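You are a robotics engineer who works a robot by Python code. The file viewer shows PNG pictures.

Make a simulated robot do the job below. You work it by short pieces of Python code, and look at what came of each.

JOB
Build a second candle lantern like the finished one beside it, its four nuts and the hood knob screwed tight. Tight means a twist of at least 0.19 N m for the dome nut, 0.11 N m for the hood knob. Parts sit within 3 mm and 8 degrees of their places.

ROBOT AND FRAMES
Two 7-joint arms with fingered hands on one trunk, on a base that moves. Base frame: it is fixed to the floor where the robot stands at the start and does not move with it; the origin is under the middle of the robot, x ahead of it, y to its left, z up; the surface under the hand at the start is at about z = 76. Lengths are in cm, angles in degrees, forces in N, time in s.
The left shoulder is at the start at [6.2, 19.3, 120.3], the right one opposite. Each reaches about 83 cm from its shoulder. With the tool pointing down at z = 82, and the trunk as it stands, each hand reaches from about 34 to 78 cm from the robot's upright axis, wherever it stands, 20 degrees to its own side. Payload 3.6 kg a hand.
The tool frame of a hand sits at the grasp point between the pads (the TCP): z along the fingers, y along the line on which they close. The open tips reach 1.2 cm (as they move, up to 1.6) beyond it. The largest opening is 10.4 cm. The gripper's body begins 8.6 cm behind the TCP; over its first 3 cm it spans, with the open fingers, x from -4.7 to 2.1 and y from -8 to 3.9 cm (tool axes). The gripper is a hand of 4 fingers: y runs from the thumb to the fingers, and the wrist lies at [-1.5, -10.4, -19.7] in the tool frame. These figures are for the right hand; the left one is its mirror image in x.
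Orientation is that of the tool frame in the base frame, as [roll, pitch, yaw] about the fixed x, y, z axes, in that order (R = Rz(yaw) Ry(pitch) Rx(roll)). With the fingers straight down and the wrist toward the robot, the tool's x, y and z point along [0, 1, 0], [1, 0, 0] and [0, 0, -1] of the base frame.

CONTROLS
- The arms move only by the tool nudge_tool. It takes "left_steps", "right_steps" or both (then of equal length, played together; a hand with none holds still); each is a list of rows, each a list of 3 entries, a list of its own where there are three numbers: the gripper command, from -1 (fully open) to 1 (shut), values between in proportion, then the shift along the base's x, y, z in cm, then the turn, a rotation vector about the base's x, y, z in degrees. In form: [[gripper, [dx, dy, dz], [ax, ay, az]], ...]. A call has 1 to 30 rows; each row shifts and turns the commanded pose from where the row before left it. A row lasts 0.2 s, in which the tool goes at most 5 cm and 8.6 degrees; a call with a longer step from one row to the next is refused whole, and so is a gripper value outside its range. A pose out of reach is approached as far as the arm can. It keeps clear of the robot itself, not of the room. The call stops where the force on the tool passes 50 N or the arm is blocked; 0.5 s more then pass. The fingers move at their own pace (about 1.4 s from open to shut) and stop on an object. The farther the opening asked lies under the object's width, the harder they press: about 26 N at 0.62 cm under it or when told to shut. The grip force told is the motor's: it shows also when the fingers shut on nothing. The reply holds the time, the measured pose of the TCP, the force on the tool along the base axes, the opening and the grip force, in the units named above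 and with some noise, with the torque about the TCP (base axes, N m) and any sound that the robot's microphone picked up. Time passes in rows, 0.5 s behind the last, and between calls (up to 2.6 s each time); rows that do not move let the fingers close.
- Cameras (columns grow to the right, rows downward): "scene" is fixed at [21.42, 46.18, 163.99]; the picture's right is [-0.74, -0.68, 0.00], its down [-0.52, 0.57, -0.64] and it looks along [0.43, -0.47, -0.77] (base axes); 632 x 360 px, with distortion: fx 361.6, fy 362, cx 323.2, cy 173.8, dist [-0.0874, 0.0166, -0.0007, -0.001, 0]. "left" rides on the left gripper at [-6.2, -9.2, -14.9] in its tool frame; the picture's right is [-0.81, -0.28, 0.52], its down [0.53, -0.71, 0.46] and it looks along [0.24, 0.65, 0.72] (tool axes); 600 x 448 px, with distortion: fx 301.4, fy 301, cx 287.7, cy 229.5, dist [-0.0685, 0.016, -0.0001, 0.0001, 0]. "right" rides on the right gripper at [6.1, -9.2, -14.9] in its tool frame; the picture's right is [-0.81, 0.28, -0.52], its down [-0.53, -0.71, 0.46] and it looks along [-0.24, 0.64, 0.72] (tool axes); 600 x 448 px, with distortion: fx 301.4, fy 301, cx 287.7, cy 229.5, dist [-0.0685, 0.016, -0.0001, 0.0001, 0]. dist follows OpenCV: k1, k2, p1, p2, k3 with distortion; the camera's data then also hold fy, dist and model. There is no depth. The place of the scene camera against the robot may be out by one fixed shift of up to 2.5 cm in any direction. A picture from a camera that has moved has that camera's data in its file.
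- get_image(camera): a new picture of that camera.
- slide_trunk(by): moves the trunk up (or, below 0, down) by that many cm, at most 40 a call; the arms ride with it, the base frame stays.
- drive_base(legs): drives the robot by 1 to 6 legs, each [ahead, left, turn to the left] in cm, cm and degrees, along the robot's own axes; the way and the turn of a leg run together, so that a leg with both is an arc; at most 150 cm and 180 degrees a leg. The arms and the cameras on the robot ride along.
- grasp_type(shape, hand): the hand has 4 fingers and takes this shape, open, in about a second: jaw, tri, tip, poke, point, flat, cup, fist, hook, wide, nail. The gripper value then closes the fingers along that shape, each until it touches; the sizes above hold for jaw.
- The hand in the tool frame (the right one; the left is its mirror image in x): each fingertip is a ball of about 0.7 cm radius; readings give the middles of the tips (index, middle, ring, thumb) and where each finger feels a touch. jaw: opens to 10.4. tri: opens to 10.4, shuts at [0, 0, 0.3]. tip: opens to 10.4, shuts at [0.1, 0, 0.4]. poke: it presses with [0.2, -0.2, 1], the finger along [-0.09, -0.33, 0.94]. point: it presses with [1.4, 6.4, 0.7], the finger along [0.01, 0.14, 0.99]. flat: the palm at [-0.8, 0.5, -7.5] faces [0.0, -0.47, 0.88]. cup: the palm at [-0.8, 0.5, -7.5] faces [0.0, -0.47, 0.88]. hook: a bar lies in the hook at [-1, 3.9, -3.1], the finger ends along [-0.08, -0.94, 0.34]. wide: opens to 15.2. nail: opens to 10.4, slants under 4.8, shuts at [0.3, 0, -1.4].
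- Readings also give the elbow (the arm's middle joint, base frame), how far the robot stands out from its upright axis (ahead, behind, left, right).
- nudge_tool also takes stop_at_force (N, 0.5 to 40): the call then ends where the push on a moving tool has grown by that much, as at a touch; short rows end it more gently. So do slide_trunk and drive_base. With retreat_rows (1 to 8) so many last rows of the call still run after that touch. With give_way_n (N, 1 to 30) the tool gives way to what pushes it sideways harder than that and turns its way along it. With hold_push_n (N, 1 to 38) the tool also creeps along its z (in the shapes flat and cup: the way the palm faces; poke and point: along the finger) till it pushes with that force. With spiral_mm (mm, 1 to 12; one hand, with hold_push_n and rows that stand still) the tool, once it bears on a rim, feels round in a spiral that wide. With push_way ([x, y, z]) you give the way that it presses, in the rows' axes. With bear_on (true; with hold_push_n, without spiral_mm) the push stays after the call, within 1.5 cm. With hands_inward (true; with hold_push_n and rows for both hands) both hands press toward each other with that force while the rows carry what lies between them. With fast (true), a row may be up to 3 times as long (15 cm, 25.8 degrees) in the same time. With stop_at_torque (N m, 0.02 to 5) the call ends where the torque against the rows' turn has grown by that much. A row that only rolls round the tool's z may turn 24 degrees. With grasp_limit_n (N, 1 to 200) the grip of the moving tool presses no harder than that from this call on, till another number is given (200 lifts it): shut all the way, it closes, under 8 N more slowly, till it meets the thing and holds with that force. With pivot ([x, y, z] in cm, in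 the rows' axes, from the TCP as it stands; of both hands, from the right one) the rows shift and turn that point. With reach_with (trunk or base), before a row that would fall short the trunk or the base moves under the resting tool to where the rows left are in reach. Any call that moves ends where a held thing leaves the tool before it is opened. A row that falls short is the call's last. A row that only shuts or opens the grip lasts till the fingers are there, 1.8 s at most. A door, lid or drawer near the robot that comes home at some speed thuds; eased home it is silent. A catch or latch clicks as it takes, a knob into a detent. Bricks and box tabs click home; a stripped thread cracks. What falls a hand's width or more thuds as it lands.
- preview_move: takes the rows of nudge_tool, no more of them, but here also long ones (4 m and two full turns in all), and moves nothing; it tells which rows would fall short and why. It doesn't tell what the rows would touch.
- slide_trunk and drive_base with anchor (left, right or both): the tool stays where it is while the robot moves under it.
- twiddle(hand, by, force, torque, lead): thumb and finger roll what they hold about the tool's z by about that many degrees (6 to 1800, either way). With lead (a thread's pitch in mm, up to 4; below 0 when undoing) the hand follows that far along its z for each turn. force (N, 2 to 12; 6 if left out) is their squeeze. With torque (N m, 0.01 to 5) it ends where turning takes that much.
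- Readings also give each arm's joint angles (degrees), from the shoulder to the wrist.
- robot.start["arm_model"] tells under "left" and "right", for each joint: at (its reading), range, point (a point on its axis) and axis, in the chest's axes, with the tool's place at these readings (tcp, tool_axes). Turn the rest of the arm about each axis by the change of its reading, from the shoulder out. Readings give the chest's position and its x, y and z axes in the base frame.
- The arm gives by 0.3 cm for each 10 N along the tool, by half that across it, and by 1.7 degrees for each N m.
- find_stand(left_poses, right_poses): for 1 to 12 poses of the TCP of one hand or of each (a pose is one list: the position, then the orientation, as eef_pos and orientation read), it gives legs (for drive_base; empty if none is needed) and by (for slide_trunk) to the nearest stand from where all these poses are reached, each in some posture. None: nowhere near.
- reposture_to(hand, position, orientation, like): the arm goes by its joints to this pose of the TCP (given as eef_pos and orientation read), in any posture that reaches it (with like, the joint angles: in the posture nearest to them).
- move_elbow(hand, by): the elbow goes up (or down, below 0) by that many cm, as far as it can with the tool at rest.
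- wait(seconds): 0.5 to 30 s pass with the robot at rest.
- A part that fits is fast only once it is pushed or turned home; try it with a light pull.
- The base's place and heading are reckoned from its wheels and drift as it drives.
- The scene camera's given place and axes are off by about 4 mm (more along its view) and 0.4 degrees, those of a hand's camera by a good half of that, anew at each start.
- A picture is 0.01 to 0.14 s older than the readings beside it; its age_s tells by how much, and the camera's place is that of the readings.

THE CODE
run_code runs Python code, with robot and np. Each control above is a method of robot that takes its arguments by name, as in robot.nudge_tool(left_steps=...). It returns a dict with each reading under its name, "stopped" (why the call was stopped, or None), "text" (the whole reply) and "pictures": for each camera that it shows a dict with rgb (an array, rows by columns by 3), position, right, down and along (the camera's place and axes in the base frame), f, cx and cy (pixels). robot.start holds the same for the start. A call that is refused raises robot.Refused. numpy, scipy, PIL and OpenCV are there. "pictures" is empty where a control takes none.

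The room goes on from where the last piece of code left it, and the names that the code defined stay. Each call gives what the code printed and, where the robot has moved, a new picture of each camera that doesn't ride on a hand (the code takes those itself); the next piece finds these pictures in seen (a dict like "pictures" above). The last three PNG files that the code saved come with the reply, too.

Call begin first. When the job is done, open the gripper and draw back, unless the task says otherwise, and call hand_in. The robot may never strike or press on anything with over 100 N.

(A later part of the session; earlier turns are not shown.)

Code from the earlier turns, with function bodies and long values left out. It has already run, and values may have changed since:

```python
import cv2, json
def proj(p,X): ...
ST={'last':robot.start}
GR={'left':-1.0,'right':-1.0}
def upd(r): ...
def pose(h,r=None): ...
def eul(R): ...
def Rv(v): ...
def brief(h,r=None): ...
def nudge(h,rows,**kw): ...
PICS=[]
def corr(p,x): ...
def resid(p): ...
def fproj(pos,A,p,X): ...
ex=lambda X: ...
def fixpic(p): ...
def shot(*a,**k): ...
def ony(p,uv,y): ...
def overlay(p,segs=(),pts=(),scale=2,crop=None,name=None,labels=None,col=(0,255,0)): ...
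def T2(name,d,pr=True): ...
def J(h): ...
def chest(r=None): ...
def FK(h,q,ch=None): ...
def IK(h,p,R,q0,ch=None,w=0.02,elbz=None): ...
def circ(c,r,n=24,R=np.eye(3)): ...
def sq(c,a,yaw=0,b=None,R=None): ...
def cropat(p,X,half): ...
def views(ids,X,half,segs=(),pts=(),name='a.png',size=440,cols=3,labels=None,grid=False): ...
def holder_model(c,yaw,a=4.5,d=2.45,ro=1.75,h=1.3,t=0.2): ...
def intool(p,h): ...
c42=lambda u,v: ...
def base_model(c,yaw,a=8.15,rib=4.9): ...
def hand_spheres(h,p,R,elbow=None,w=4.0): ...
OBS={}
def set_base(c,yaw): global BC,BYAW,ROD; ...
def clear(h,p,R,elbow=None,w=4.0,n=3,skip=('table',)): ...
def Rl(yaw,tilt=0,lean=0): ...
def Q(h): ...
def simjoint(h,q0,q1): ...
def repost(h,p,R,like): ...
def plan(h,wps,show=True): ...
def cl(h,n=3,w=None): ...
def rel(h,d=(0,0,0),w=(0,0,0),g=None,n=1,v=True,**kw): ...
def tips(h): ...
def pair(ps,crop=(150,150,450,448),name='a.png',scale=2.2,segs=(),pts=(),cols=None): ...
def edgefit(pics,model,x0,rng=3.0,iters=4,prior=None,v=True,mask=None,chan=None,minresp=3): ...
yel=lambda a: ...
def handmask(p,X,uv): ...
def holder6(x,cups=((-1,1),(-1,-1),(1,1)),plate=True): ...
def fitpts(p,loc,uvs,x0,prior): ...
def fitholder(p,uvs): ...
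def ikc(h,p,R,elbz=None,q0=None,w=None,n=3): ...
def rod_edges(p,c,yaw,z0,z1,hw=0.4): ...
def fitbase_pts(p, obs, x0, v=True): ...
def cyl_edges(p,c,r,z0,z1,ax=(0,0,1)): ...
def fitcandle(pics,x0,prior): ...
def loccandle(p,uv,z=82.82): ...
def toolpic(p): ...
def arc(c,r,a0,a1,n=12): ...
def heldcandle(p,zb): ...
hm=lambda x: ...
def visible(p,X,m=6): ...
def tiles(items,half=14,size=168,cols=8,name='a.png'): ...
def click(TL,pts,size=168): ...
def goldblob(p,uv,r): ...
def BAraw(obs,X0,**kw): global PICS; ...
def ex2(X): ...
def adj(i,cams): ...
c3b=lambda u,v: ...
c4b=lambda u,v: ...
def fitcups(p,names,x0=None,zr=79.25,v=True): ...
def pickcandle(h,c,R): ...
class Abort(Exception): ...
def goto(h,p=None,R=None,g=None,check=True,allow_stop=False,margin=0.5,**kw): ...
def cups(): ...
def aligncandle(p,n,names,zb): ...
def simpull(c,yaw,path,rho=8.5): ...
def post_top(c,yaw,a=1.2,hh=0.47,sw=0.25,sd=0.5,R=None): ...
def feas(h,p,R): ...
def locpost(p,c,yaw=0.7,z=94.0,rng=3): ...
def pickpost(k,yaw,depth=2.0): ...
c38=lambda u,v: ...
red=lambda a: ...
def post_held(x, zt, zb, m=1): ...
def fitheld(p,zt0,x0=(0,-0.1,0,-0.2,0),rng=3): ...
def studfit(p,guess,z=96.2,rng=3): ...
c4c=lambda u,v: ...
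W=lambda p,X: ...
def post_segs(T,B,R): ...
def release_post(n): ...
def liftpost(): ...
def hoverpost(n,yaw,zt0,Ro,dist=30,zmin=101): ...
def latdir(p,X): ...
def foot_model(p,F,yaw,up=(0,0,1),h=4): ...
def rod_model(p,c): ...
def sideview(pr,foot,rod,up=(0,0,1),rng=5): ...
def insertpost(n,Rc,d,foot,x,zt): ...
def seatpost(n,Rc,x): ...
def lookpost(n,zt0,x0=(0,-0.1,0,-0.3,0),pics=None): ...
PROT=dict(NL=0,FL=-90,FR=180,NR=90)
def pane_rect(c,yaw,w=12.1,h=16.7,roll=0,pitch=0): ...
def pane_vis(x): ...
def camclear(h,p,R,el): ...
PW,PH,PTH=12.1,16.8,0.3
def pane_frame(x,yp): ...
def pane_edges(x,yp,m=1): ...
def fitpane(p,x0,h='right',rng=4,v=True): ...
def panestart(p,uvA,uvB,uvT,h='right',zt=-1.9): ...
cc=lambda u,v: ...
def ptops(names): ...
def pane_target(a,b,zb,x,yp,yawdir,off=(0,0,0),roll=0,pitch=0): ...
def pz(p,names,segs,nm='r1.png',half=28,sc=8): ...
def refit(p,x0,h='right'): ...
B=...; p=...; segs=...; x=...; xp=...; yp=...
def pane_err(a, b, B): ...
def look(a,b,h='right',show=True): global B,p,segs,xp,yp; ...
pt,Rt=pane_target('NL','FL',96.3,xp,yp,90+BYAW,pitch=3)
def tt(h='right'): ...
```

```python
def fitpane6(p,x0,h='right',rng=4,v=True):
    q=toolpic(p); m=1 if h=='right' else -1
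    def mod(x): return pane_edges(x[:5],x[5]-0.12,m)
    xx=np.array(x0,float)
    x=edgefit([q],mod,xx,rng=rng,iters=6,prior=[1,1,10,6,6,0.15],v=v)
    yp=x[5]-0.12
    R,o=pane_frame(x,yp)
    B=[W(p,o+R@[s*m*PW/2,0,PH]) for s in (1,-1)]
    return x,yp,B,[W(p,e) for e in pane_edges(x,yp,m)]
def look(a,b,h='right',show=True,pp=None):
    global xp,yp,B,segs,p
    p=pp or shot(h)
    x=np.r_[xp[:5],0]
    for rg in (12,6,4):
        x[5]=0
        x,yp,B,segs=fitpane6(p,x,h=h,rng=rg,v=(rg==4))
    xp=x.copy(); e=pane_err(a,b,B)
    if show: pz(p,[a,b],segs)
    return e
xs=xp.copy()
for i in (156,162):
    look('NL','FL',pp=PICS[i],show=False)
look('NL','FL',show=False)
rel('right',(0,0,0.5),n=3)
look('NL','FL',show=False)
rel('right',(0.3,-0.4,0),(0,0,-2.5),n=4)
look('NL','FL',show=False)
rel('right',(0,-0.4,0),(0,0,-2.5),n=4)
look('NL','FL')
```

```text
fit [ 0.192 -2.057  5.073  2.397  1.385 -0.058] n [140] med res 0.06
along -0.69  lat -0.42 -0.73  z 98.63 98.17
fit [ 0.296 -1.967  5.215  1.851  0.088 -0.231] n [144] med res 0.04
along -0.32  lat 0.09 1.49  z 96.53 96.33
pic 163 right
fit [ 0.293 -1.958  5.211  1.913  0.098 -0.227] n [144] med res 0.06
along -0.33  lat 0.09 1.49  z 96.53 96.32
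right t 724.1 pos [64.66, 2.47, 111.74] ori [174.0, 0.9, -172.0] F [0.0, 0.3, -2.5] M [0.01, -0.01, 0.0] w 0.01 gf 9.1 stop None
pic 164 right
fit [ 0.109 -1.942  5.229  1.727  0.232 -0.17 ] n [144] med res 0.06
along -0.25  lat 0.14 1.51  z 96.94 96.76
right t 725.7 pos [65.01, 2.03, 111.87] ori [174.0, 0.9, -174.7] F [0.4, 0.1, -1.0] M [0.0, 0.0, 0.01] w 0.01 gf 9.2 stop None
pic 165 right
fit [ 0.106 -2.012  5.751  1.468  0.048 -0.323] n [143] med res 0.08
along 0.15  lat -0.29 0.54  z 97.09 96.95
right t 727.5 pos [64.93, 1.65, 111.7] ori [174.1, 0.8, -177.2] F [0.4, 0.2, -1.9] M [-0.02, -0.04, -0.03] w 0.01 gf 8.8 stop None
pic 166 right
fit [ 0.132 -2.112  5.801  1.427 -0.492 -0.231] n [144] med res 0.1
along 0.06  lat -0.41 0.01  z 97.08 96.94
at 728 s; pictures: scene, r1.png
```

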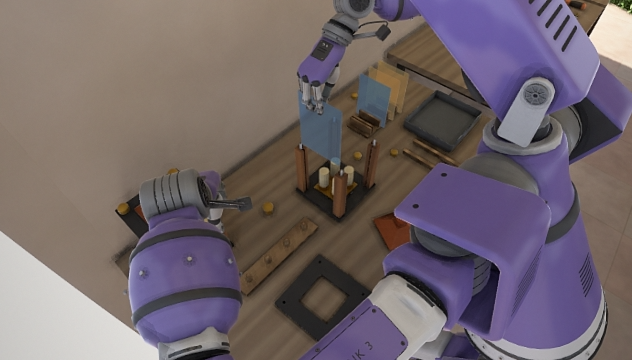

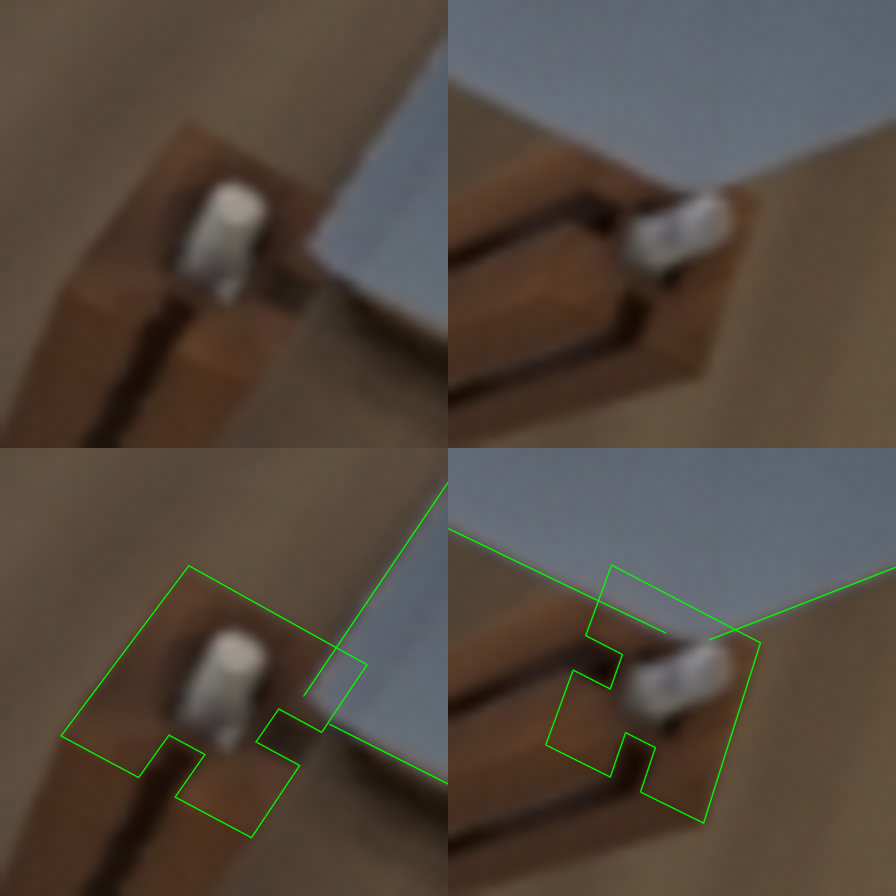

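```python
def fitposts(p,names,segs=None):
    # shift of the post tops as seen in this picture (one shift each)
    out={}
    poly=None
    for n in names:
        def mod(x): return post_top(np.r_[ROD[n][:2]+x[:2],94.58],BYAW+PROT[n]+x[2],1.2,.425,.23,.57)[:1]
        def msk(pp,X,uv):
            if PANEPOLY is None: return np.ones(len(X),bool)
            return np.array([cv2.pointPolygonTest(PANEPOLY,(float(u),float(v)),True)<-2 for u,v in uv])
        out[n]=edgefit([p],mod,[0,0,0],rng=2.5,iters=4,prior=[.2,.2,2],mask=msk,v=False,minresp=2)
    return out
def pane_poly(p,x,yp,h='right'):
    R,o=pane_frame(x,yp); return proj(p,W(p,[o+R@[a*PW/2,0,b] for a,b in((1,0),(1,PH),(-1,PH),(-1,0))])).astype(np.float32).reshape(-1,1,2)
def correct(a,b,e,zb,dz=0,h='right',latoff=(0,0),soff=0,n=None,**kw):
    s,l,z=e; l=np.array(l)-latoff; s=s-soff
    A_,B_=ROD[a][:2],ROD[b][:2]; u=np.r_[(B_-A_)/np.linalg.norm(B_-A_),0]; nn=np.array([-u[1],u[0],0])
    w=np.array([0,0,-np.degrees((l[1]-l[0])/PW)])+nn*np.degrees((z[1]-z[0]-dz)/PW)
    d=-s*u-l.mean()*nn+[0,0,zb-np.mean(z)]
    piv=(B[0]+B[1])/2-pose(h)[0]
    dt=d+(Rv(w)@(-piv)+piv)
    n=n or int(max(2,np.linalg.norm(dt)/0.4,np.linalg.norm(w)/0.8))
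    print('move',dt,w)
    return rel(h,dt,w,n=n,**kw)
e=pane_err('NL','FL',B)
correct('NL','FL',e,95.3)
e=look('NL','FL')
PANEPOLY=pane_poly(p,xp,yp); print(fitposts(p,['NL','FL']))
```

```text
along 0.06  lat -0.41 0.01  z 97.08 96.94
move [-0.22  0.19 -1.71] [ 0.01 -0.63 -1.99]
right t 729.2 pos [64.75, 1.83, 110.08] ori [174.1, 1.4, -179.0] F [1.0, -0.8, -1.2] M [-0.04, -0.02, 0.0] w 0.01 gf 9.0 stop None
pic 167 right
fit [ 0.133 -2.143  7.056  3.054 -3.479 -0.235] n [141] med res 0.09
along -0.38  lat -0.66 0.00  z 95.58 95.19
{'NL': array([0.05, 0.02, 0.41]), 'FL': array([ 0.11,  0.02, -0.26])}
at 730 s; pictures: scene, r1.png
```

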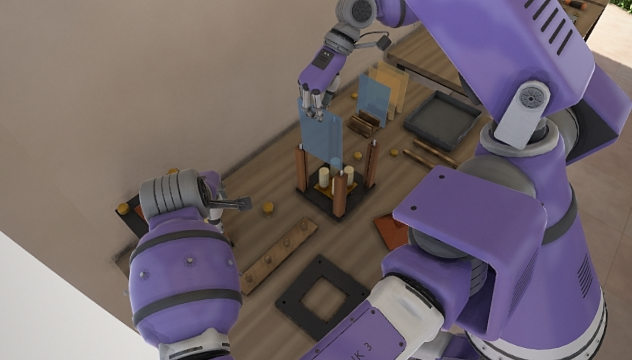

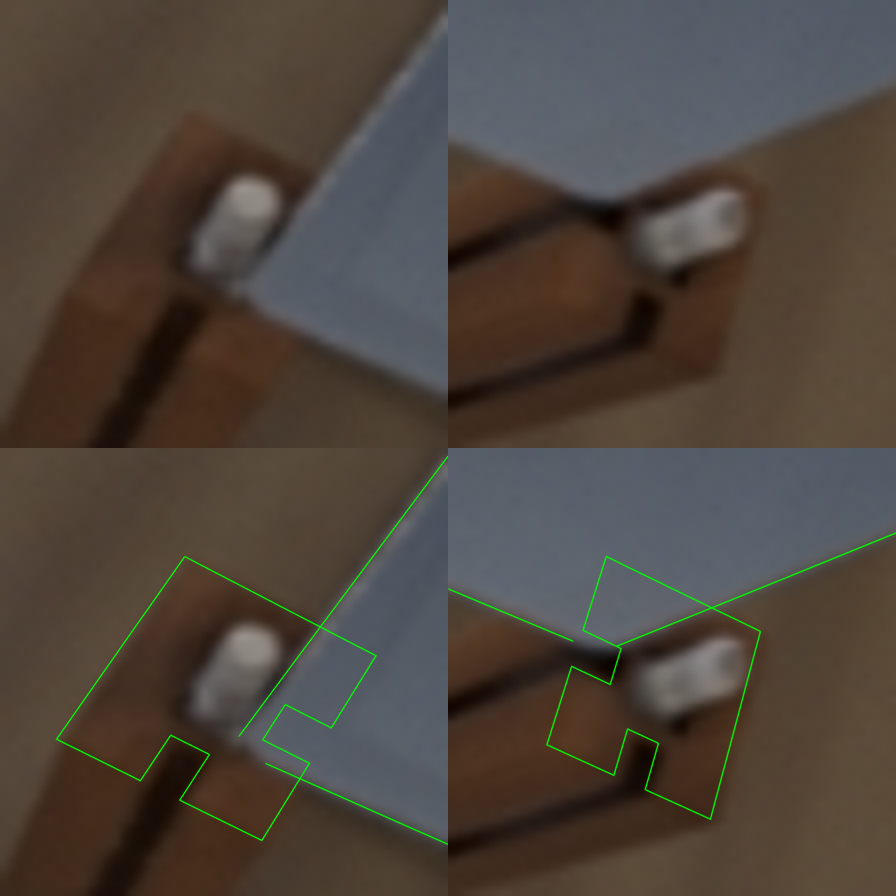

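```python
rel('right',(0.35,0,0),n=2)
e=look('NL','FL',show=False)
if abs(e[1][1])<0.12:
    rel('right',(0,0,-0.9),n=4,stop_at_force=3.5)
    e=look('NL','FL')
else: pz(p,['NL','FL'],segs)
```

```text
right t 730.3 pos [65.17, 1.63, 110.14] ori [174.0, 1.3, -179.1] F [-0.1, -0.6, -1.2] M [0.0, 0.04, 0.0] w 0.01 gf 9.3 stop None
pic 168 right
fit [ 0.122 -1.987  7.293  2.511 -3.155 -0.129] n [143] med res 0.06
along 0.15  lat -0.78 -0.19  z 95.44 95.17
at 731 s; pictures: scene, r1.png
```

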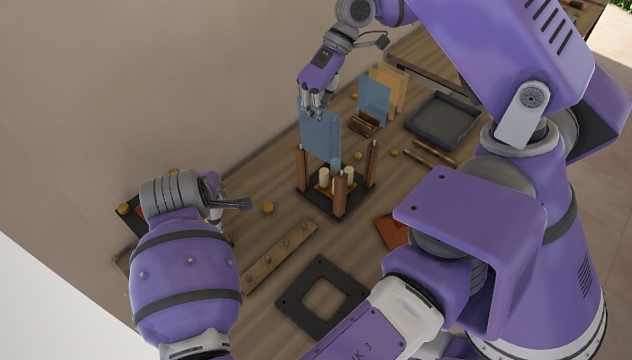

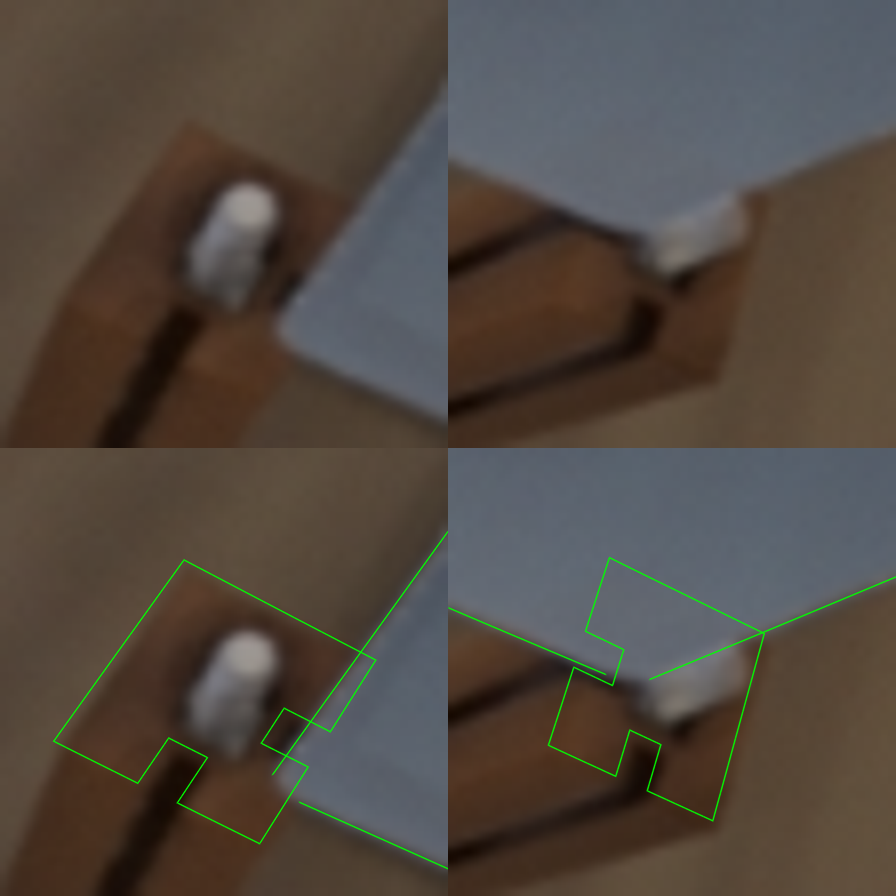

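```python
def relerr(a,b,e):
    global PANEPOLY
    PANEPOLY=pane_poly(p,xp,yp); f=fitposts(p,[a,b])
    A_,B_=ROD[a][:2],ROD[b][:2]; u=(B_-A_)/np.linalg.norm(B_-A_); n=np.array([-u[1],u[0]])
    s=e[0]-(f[a][:2]+f[b][:2])@u/2; l=[e[1][0]-f[a][:2]@n,e[1][1]-f[b][:2]@n]
    print('   rel along %.2f lat %.2f %.2f'%(s,*l),f)
    return s,l,e[2]
for it in range(4):
    e=relerr('NL','FL',e)
    if abs(e[1][1])<0.07 and abs(e[0]+0.05)<0.12 and abs(e[1][0])<0.35: break
    correct('NL','FL',e,95.15,dz=-0.5,soff=-0.05,v=False)
    e=look('NL','FL',show=False)
pz(p,['NL','FL'],segs); brief('right')
```

```text
rel along 0.05 lat -0.74 -0.20 {'NL': array([ 0.09, -0.04,  0.42]), 'FL': array([0.1 , 0.01, 0.77])}
move [ 0.19  0.45 -0.16] [-0.02  1.08 -2.53]
pic 169 right
fit [ 0.002 -2.071  6.013  0.872 -2.374 -0.12 ] n [131] med res 0.08
along 0.54  lat 0.58 0.45  z 95.23 95.11
   rel along 0.38 lat 0.65 0.52 {'NL': array([ 0.13, -0.06,  0.48]), 'FL': array([ 0.19, -0.07, -1.25])}
move [ 0.05 -0.58 -0.03] [-0.04  1.81  0.59]
pic 170 right
fit [ 0.045 -1.984  6.108  0.927 -2.1   -0.275] n [144] med res 0.06
along 0.06  lat -0.22 -0.28  z 95.31 94.81
   rel along 0.01 lat -0.13 -0.21 {'NL': array([ 0.04, -0.09,  0.07]), 'FL': array([ 0.06, -0.07, -0.02])}
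move [-0.06  0.17  0.09] [-0.    0.03  0.37]
pic 171 right
fit [ 0.1   -1.974  6.075  1.104 -3.044 -0.137] n [141] med res 0.05
along -0.02  lat -0.15 0.11  z 95.36 94.80
   rel along -0.09 lat -0.07 0.17 {'NL': array([ 0.09, -0.08,  0.33]), 'FL': array([ 0.07, -0.06, -0.05])}
move [-0.02 -0.07  0.07] [ 0.01 -0.25 -1.16]
pic 172 right
fit [ 0.194 -2.124  5.411  1.855 -4.164 -0.196] n [143] med res 0.08
along -0.32  lat -0.00 0.27  z 95.68 94.98
right t 736.2 pos [65.32, 1.83, 110.0] ori [174.2, -1.5, 178.4] F [0.0, -0.4, -1.8] M [-0.01, 0.01, -0.01] w 0.01 gf 8.8 stop None
at 736 s; pictures: scene, r1.png
```

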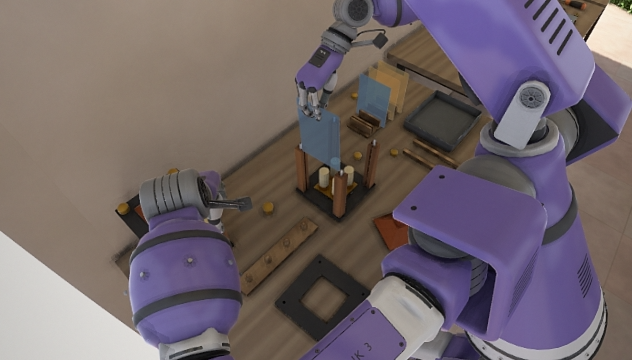

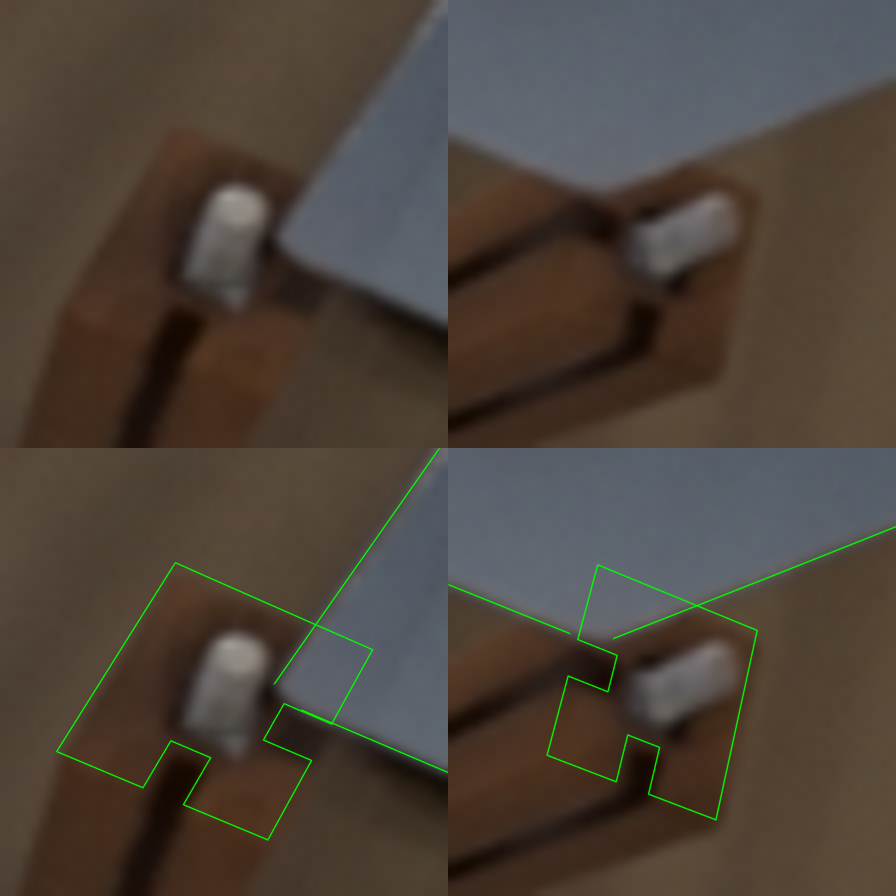

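```python
rel('right',(0.3,-0.2,0),n=2,grasp_limit_n=6)
e=relerr('NL','FL',look('NL','FL',show=False))
def dither(h,nn,amp,dz,cycles,**kw):
    rows=[]
    for c in range(cycles):
        for s in (1,-1,-1,1):
            rows.append([GR[h],(np.array(nn)*amp*s+[0,0,-dz/(4*cycles)]).tolist(),[0,0,0]])
    r=nudge(h,rows,**kw); brief(h); return r
correct('NL','FL',(e[0],[e[1][1]]*2,e[2]),np.mean(e[2])-0.2,dz=e[2][1]-e[2][0],soff=0.0,v=False)
dither('right',(0,1,0),0.25,0.7,2,stop_at_force=3.5)
e=relerr('NL','FL',look('NL','FL'))
```

```text
right t 737.0 pos [65.56, 1.71, 110.04] ori [174.2, -1.5, 178.4] F [0.1, 0.3, -1.8] M [-0.01, -0.02, -0.01] w 0.01 gf 6.4 stop None
pic 173 right
fit [  0.108  -2.901   5.768   1.969 -10.777   0.226] n [120] med res 0.07
along 0.03  lat -0.51 1.15  z 96.54 95.83
   rel along 0.00 lat -0.60 1.09 {'NL': array([0.02, 0.09, 0.38]), 'FL': array([ 0.04,  0.06, -0.92])}
move [ 0.02 -1.09 -0.2 ] [0. 0. 0.]
right t 740.0 pos [65.58, 0.63, 109.6] ori [174.1, -1.4, 178.0] F [-0.8, 0.0, 1.8] M [0.0, 0.0, 0.02] w 0.01 gf 6.0 stop stopped in row 6 (right hand): the force on the tool changed by as much as was asked; the commanded pose now lies on the row's line, as far along as the tool got
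pic 174 right
fit [ 0.182 -2.036  3.821 -0.197 -6.441 -0.114] n [144] med res 0.07
along 0.53  lat -0.89 -0.22  z 94.90 94.70
   rel along 0.50 lat -1.04 -0.42 {'NL': array([0.03, 0.15, 0.49]), 'FL': array([0.02, 0.19, 0.3 ])}
at 741 s; pictures: scene, r1.png
```

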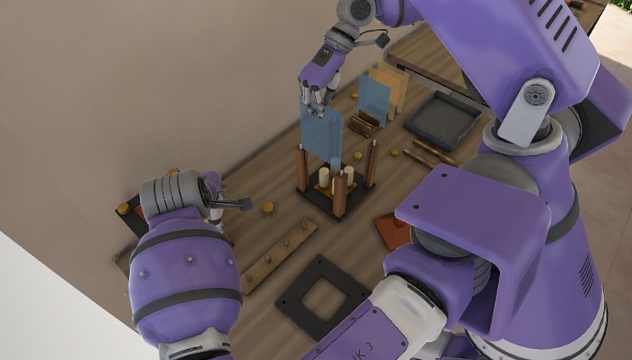

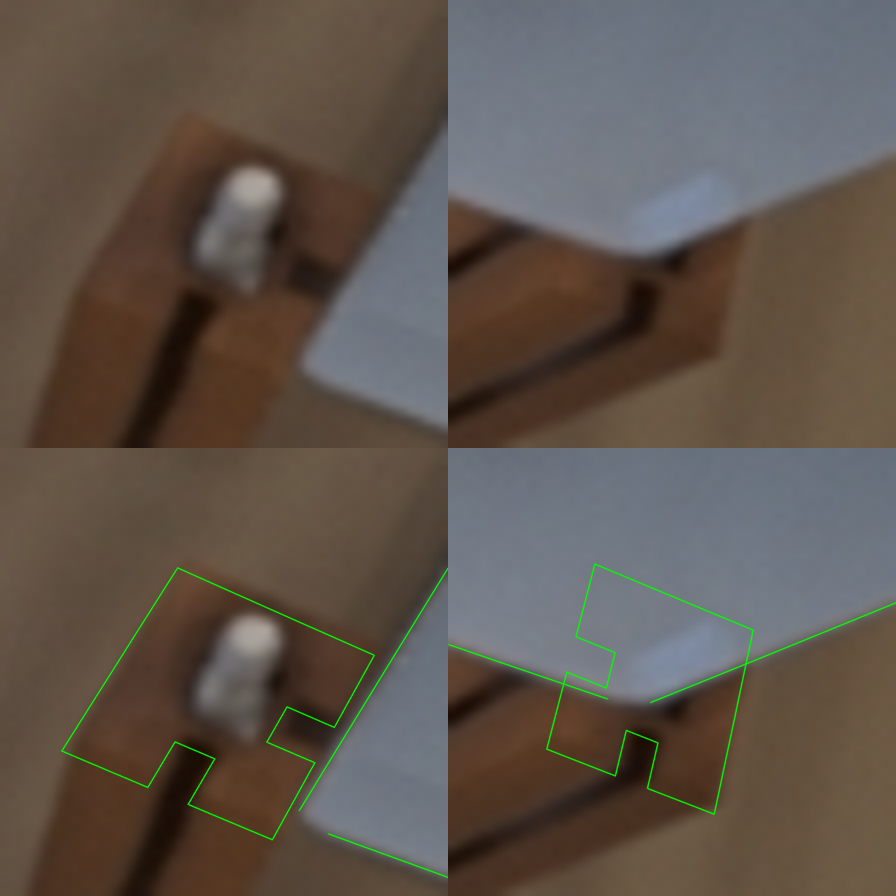

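```python
def seek(a,b,low,zc=94.68,tries=8,dz=0.7,h='right',hov=0.3):
    global e
    sg=1 if low==0 else -1
    for it in range(tries):
        zl=e[2][low]
        if zl<zc-0.3 and abs(e[1][low])<0.3: print('IN'); return True
        if zl<zc+0.12:
            rel(h,(0,0,zc+hov-zl),n=1,v=False); e=relerr(a,b,look(a,b,h,show=False))
        ok=abs(e[1][low])<0.3 and abs(e[0])<0.3 and abs(e[1][1-low])<0.7
        if ok:
            A_,B_=ROD[a][:2],ROD[b][:2]; u=np.r_[(B_-A_)/np.linalg.norm(B_-A_),0]; nn=np.array([-u[1],u[0],0])
            d=-e[0]*u*0.7-e[1][low]*nn*0.9
            dn=e[2][low]-zc+0.55
            rows=[[GR[h],d.tolist(),[0,0,0]],[GR[h],[0,0,0],[0,0,0]]]+[[GR[h],[0,0,-dn/5],[0,0,0]]]*5
            r=nudge(h,rows,stop_at_force=3); print('TAP',d,bool(r['stopped']))
        else:
            correct(a,b,e,zc+hov+dz/2,dz=sg*dz,h=h,v=False)
        e=relerr(a,b,look(a,b,h,show=False))
    zl=e[2][low]
    return zl<zc-0.3 and abs(e[1][low])<0.3
rel('right',(0,0,0.4),n=2,grasp_limit_n=8)
e=relerr('NL','FL',look('NL','FL',show=False))
print(seek('NL','FL',1,tries=6)); pz(p,['NL','FL'],segs); brief('right')
```

```text
right t 741.2 pos [65.55, 0.54, 109.72] ori [174.2, -1.3, 177.9] F [0.5, -1.2, -1.8] M [-0.03, -0.01, 0.0] w 0.01 gf 8.6 stop None
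pic 175 right
fit [ 0.171 -2.027  3.651  0.194 -7.336 -0.192] n [144] med res 0.06
along 0.39  lat -1.12 -0.29  z 95.11 94.86
   rel along 0.43 lat -1.19 -0.42 {'NL': array([-0.04,  0.07,  0.34]), 'FL': array([-0.03,  0.13,  1.14])}
move [0.08 0.76 0.31] [-0.05  2.12 -3.68]
pic 176 right
fit [ 0.205 -2.155  2.731 -0.331 -7.242 -0.169] n [143] med res 0.08
along 0.23  lat 0.33 0.41  z 95.62 95.07
   rel along 0.22 lat 0.25 0.32 {'NL': array([-0.03,  0.07,  0.46]), 'FL': array([ 0.03,  0.1 , -0.09])}
move [-0.03 -0.29 -0.03] [-0.02  0.74 -0.32]
pic 177 right
fit [-0.08  -1.922  2.838 -0.379 -6.511 -0.231] n [144] med res 0.06
along 0.23  lat 0.18 0.01  z 95.53 94.86
   rel along 0.07 lat 0.19 -0.06 {'NL': array([0.17, 0.  , 0.44]), 'FL': array([0.14, 0.08, 0.62])}
TAP [-0.05  0.06  0.  ] False
pic 178 right
fit [ 0.168 -1.919  2.963 -0.577 -6.137 -0.309] n [143] med res 0.05
along 0.02  lat 0.19 -0.06  z 94.68 94.04
   rel along 0.03 lat 0.28 -0.05 {'NL': array([ 0.01, -0.09,  0.4 ]), 'FL': array([-0.04, -0.01,  0.37])}
IN
True
right t 747.3 pos [65.61, 1.21, 109.23] ori [174.3, -3.9, 174.0] F [-0.7, 0.1, -1.4] M [0.0, 0.01, 0.01] w 0.01 gf 7.6 stop None
at 747 s; pictures: scene, r1.png
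```

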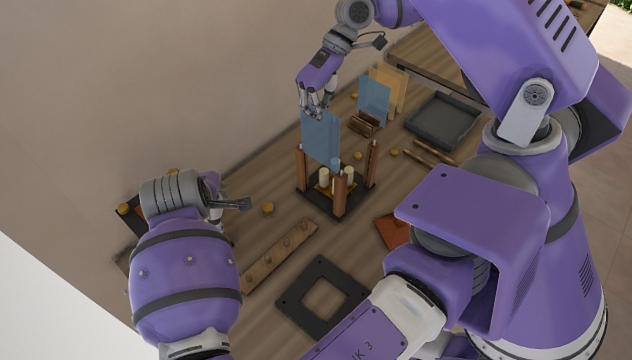

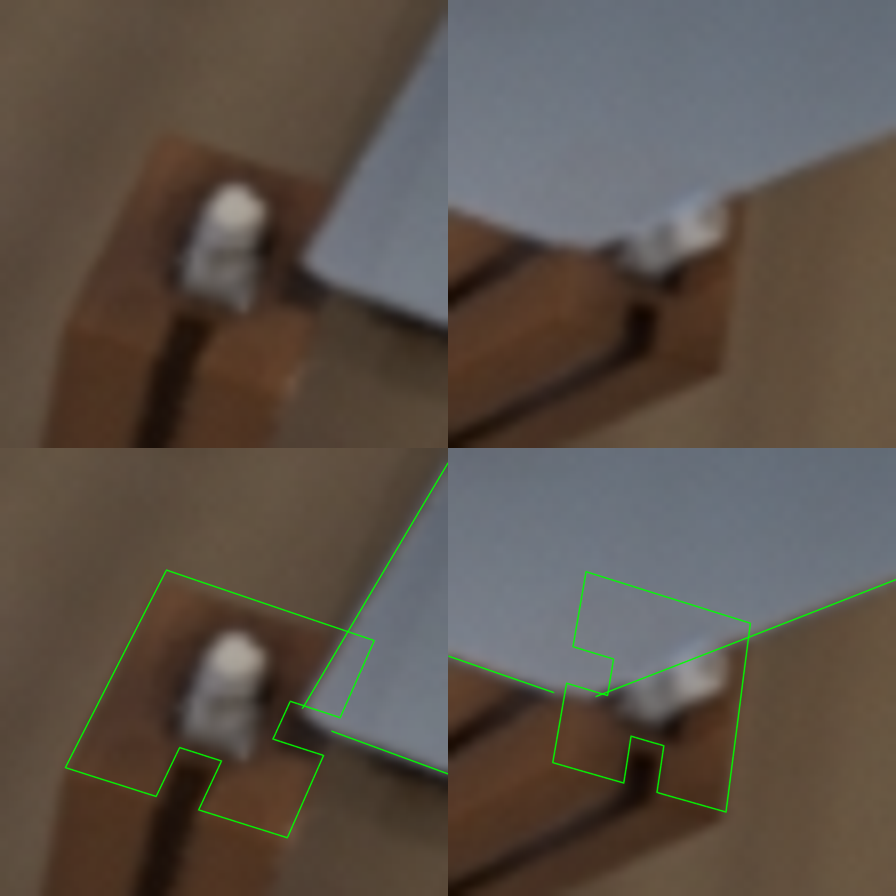

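```python
def seek2(a,b,low,zc=94.62,tries=5,h='right'):
    global e
    hi=1-low
    A_,B_=ROD[a][:2],ROD[b][:2]; u=np.r_[(B_-A_)/np.linalg.norm(B_-A_),0]; nn=np.array([-u[1],u[0],0])
    for it in range(tries):
        if e[2][hi]<zc-0.25 and max(abs(e[1][0]),abs(e[1][1]))<0.3: print('BOTH IN'); return True
        if e[2][low]>zc: print('low corner out'); return False
        l=e[1][hi]
        up=max(0,zc+0.12-e[2][hi])
        w=np.degrees(l/PW)*(1 if hi==0 else -1)
        d=-l/2*nn-e[0]*u*0.5
        dn=e[2][hi]+up-zc+0.45
        rows=([[GR[h],[0,0,up],[0,0,0]]] if up>0.02 else [])+[[GR[h],(d/2).tolist(),[0,0,w/2]]]*2+[[GR[h],[0,0,0],[0,0,0]]]
        nudge(h,rows)
        e=relerr(a,b,look(a,b,h,show=False))
        if abs(e[1][hi])<0.16:
            dn=e[2][hi]-zc+0.5
            r=nudge(h,[[GR[h],[0,0,-dn/5],[0,0,0]]]*5,stop_at_force=3); print('TAP',bool(r['stopped']))
            e=relerr(a,b,look(a,b,h,show=False))
    return e[2][hi]<zc-0.25
print(seek2('NL','FL',1,tries=3)); pz(p,['NL','FL'],segs); brief('right')
```

```text
pic 179 right
fit [ 0.231 -1.971  2.852 -0.31  -6.145 -0.261] n [142] med res 0.05
along -0.02  lat -0.01 -0.00  z 94.86 94.17
   rel along 0.02 lat -0.08 0.06 {'NL': array([-0.05,  0.07,  0.69]), 'FL': array([-0.02, -0.07, -0.13])}
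TAP False
pic 180 right
fit [ 0.129 -1.9    2.805 -0.212 -5.783 -0.271] n [141] med res 0.06
along -0.11  lat -0.09 -0.16  z 94.01 93.29
   rel along -0.02 lat -0.00 -0.12 {'NL': array([-0.07, -0.09,  0.41]), 'FL': array([-0.11, -0.04,  0.41])}
BOTH IN
True
right t 750.7 pos [65.55, 0.98, 108.53] ori [174.4, -3.9, 175.2] F [0.0, 0.3, -1.8] M [-0.01, -0.01, -0.02] w 0.01 gf 8.5 stop None
at 751 s; pictures: scene, r1.png
```

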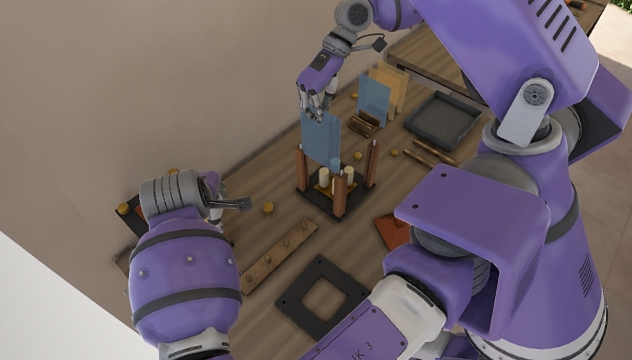

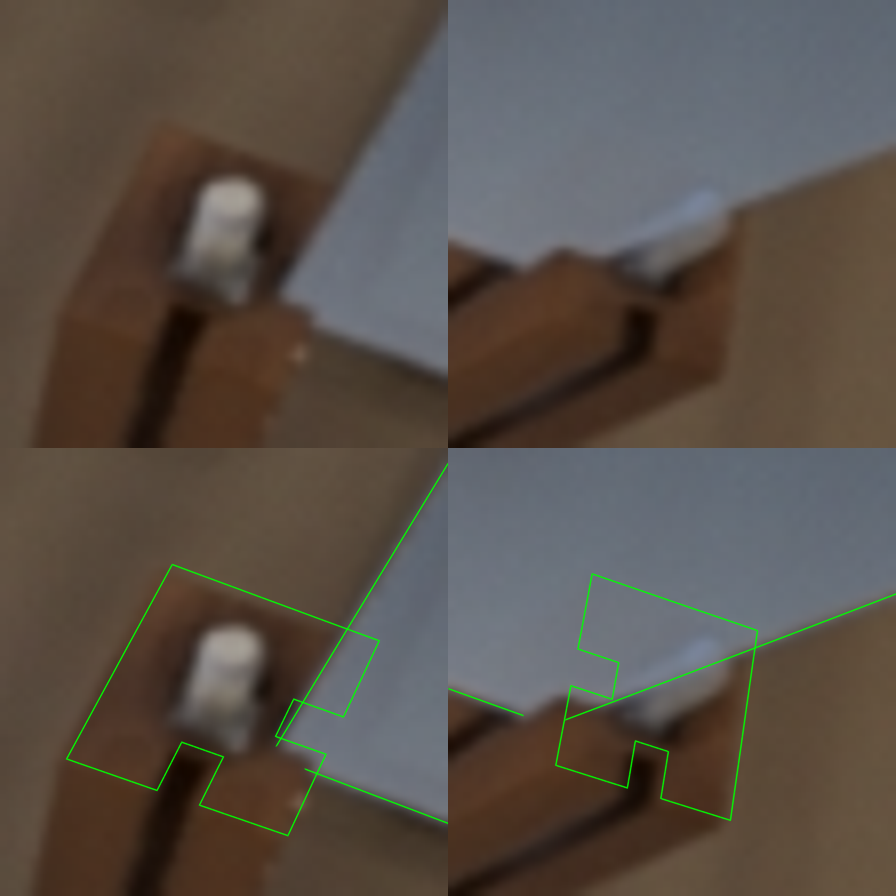

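```python
pt,Rt=pane_target('NL','FL',93.0,xp,yp,90+BYAW)
print(pt,eul(Rt))
goto('right',pt,Rt,step=0.3,astep=0.8,stop_at_force=4,allow_stop=True)
e=relerr('NL','FL',look('NL','FL',show=False))
r=rel('right',(0,0,-5),n=10,stop_at_force=4)
e=look('NL','FL',show=False)
overlay(p,segs+ptops(['NL','FL','FR','NR']),scale=2,name='r0.png');
```

```text
[ 64.76   1.91 107.92] [177.19  -0.21 175.52]
right t 752.9 pos [64.85, 1.91, 107.89] ori [177.2, -0.3, 175.6] F [0.1, 0.0, -1.2] M [0.0, 0.0, -0.01] w 0.01 gf 8.1 stop None
pic 181 right
fit [ 0.015 -2.152  3.331 -0.285 -5.217 -0.154] n [137] med res 0.07
along 0.18  lat 0.03 -0.07  z 93.25 93.21
   rel along -0.01 lat -0.02 -0.01 {'NL': array([0.15, 0.06, 0.54]), 'FL': array([ 0.23, -0.05,  0.46])}
right t 755.8 pos [64.83, 1.89, 102.91] ori [177.2, -0.4, 175.6] F [-0.2, -0.6, -1.3] M [0.04, -0.03, 0.02] w 0.01 gf 8.2 stop None
pic 182 right
fit [ 0.083 -2.032  3.613  0.072 -5.27  -0.111] n [105] med res 0.09
along 0.01  lat -0.01 -0.10  z 88.21 88.10
at 756 s; pictures: scene, r0.png
```

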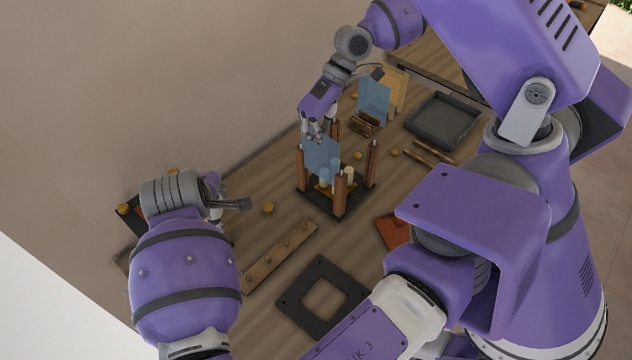

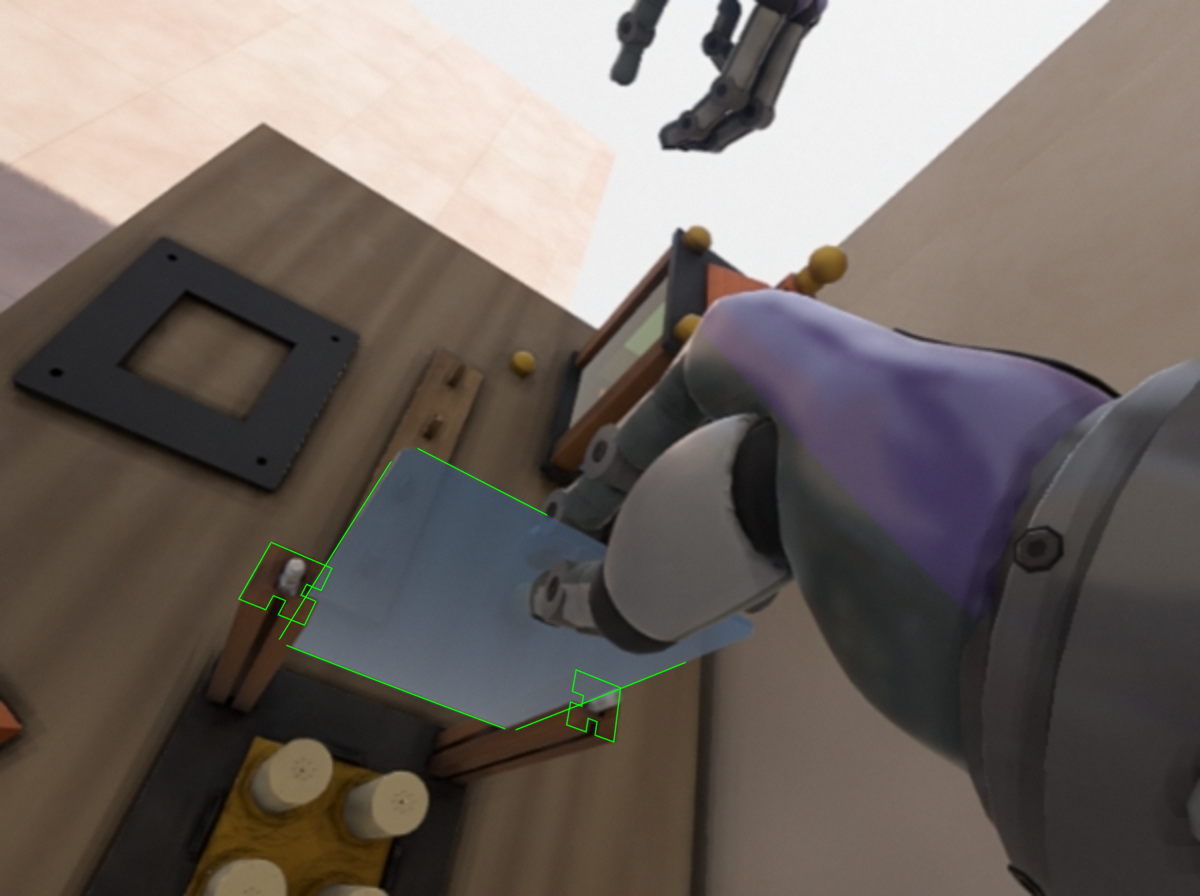

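```python
p0,R0=pose('right')
print(clear('right',p0+[0,0,-10.6],R0,w=0.3), clear('right',p0+[0,0,-10.6],R0,w=2.5))
goto('right',p0+[0,0,-9.6],R0,step=0.5,stop_at_force=4,allow_stop=True)
if not ST['last']['stopped']:
    r=rel('right',(0,0,-1.6),n=10,stop_at_force=3.5)
p=shot('right','r0.png')
```

```text
[('knuck-PFL', 2.6), ('knuck-rodFL', 2.6), ('palm-rodFL', 3.0)] [('knuck-PFL', 2.6), ('knuck-rodFL', 2.6), ('palm-rodFL', 3.0)]
right t 759.1 pos [64.74, 1.92, 98.39] ori [177.2, -0.2, 175.7] F [0.2, -1.3, -2.8] M [0.03, -0.01, 0.02] w 0.01 gf 8.0 stop stopped in row 11 (right hand): the force on the tool changed by as much as was asked; the commanded pose now lies on the row's line, as far along as the tool got
  ERR 5.06 0.2
pic 183 right
at 760 s; pictures: scene, r0.png
```

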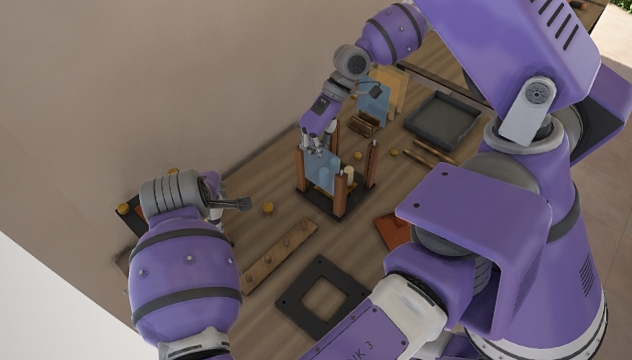

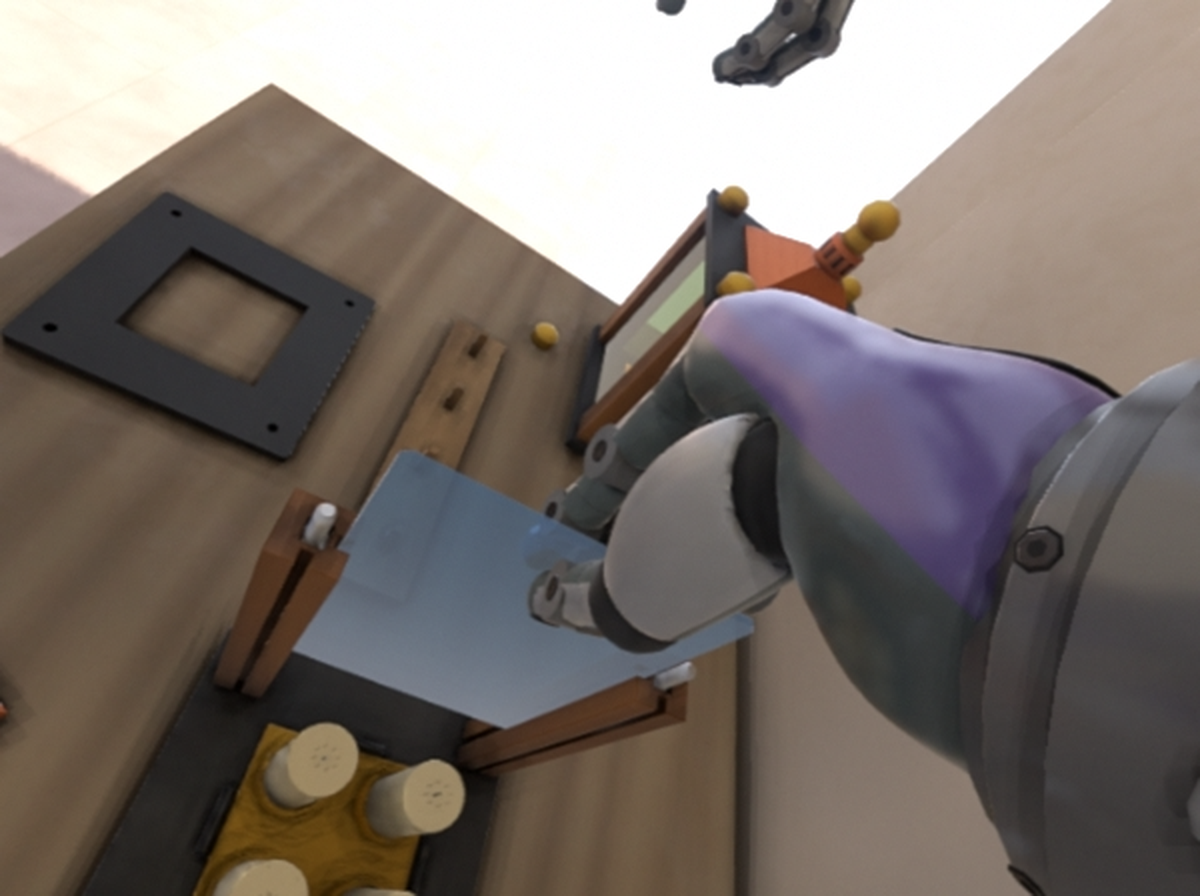

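```python
r=rel('right',(0,-0.08,-6.6),n=16,stop_at_force=5)
p=shot('right','r0.png')
print(ST['last']['text'])
```

```text
right t 763.5 pos [64.83, 1.91, 92.6] ori [177.2, -0.2, 175.7] F [-0.9, -0.7, 0.7] M [0.0, -0.01, 0.03] w 0.01 gf 7.9 stop stopped in row 16 (right hand): the force on the tool changed by as much as was asked; the commanded pose now lies on the row's line, as far along as the tool got
pic 184 right
time_s: 764.0
left_eef_pos: [62.28, 31.8, 106.04]
left_orientation: [-179.7, 0.0, 55.1]
left_contact_force: [0.0, 0.0, -1.2]
left_mean force: [-0.17, 0.14, -0.61]
left_moment: [0.03, 0.01, 0.0]
left_gripper_width: 4.07
left_finger_force: 0.1
left_shape: tri
left_fingertips: [[-0.91, 2.58, 0.42], [0.85, 2.72, 0.44], [2.5, -0.72, -5.51], [0.03, -2.77, 0.4]]
left_joint angles: [95.7, 90.9, -65.9, 120.0, 97.3, -59.3, -6.3]
left_elbow: [28.3, 50.56, 122.93]
right_eef_pos: [64.82, 1.91, 92.6]
right_orientation: [177.2, -0.2, 175.7]
right_contact_force: [-0.4, -1.4, -0.4]
right_mean force: [-0.43, -1.17, 0.01]
right_moment: [0.0, -0.03, 0.03]
right_gripper_width: 0.01
right_finger_force: 7.5
right_shape: tri
right_fingertips: [[0.94, 0.46, 0.55], [-0.88, 0.47, 0.36], [-2.53, -0.37, -6.51], [-0.05, -0.88, 0.35]]
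right_touch: [[0.8, -0.12, 0.4], [-0.93, -0.06, 0.48], -, [0.09, -0.47, 0.23]]
right_joint angles: [119.8, 30.5, -118.9, 101.9, 114.1, -27.3, -33.3]
right_elbow: [53.59, -32.99, 124.28]
trunk travel left (down, up): [-45.2, 8.4]
robot x, y, heading: [19.91, 0.06, -0.4]
stands out: [52.1, 26.0, 56.9, 40.2]
chest position: [23.9, -0.01, 123.05]
chest axes: [[0.9211, -0.0033, -0.3893], [0.0036, 1.0, 0.0001], [0.3893, -0.0015, 0.9211]]
stops so far: 1, the hardest at 62 N
at 764 s; pictures: scene, r0.png
```

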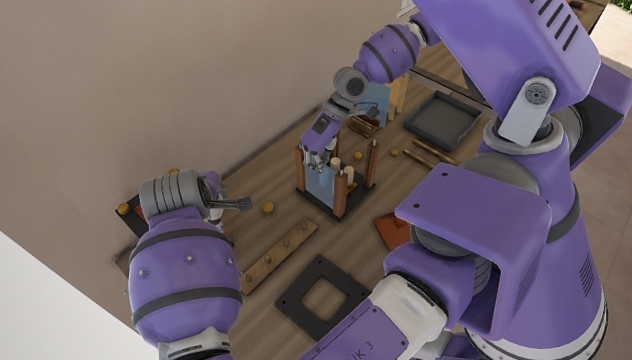

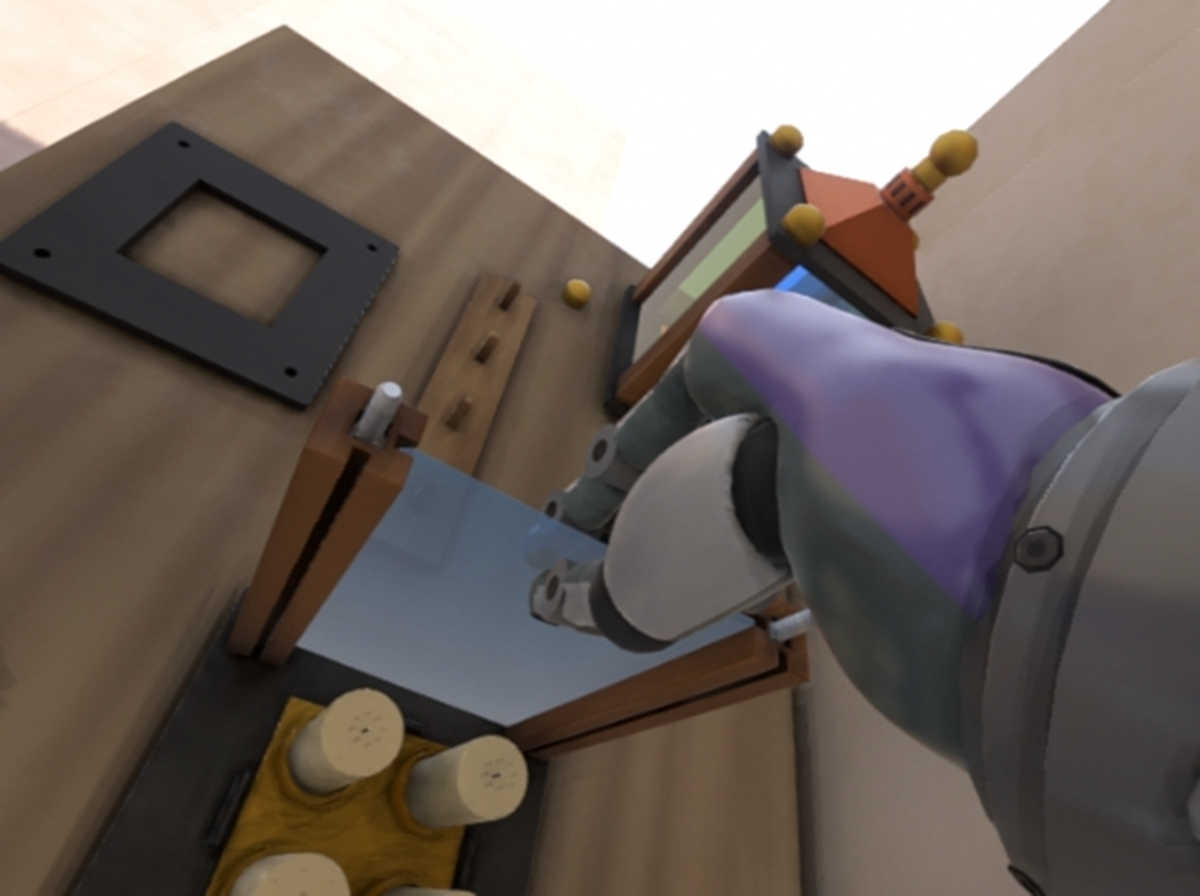

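```python
rel('right',g=0.45,n=3)
rel('right',(0,0,12),n=6,stop_at_force=6)
p=shot('right','r0.png')
print(OBS['panes'],OBS['PNL'])
for i in range(140,156): print(i,PICS[i]['cam'],PICS[i].get('tp'),eul(PICS[i]['tR']) if 'tR' in PICS[i] else '')
```

```text
right t 765.9 pos [64.84, 1.94, 92.61] ori [177.2, -0.2, 175.6] F [-0.1, -0.8, 0.3] M [0.01, -0.01, -0.01] w 2.76 gf 0.1 stop None
right t 771.2 pos [64.74, 1.91, 104.6] ori [177.2, -0.2, 175.6] F [0.4, -1.0, 0.0] M [0.01, 0.07, 0.0] w 2.76 gf 0.0 stop None
pic 185 right
(array([ 69. , -47.5,  76. ]), array([ 82. , -35.7,  93.8])) (array([56.55,  0.13, 76.  ]), array([59.05,  2.63, 94.7 ]))
140 left [ 58.27 -12.46 112.32] [-179.9    0.2   91.4]
141 right [ 69.43 -22.19 102.15] [ 145.3    0.  -171.2]
142 left [59.84 30.03 99.5 ] [ 179.9   -0.2 -179. ]
143 left [61.4  31.38 92.21] [ 179.8   -0.1 -179.2]
144 left [ 71.83 -12.3  113.54] [180.   -0.3   1.5]
145 right [ 75.23 -27.4  102.23] [145.    0.2 156. ]
146 left [ 71.27 -12.67 112.59] [180.   -0.2   1.5]
147 right [ 75.23 -27.41 102.23] [145.    0.2 156. ]
148 left [ 72.07   2.09 102.96] [-169.7    0.3   30.1]
149 left [ 63.06   1.81 102.89] [-170.4  -10.4   69.9]
150 right [ 75.3  -31.81  99.7 ] [ 179.7    0.3 -178.8]
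151 right [ 75.37 -31.94  99.8 ] [ 179.7    0.2 -178.6]
152 right [ 75.56 -30.65  91.55] [-179.7    0.1 -178.6]
153 right [ 75.53 -30.69  96.44] [-179.7    0.  -178.6]
154 right [ 64.65   2.39 113.07] [ 179.9    0.1 -178.6]
155 right [ 64.64   2.38 113.07] [ 179.8    0.1 -178.6]
at 772 s; pictures: scene, r0.png
```

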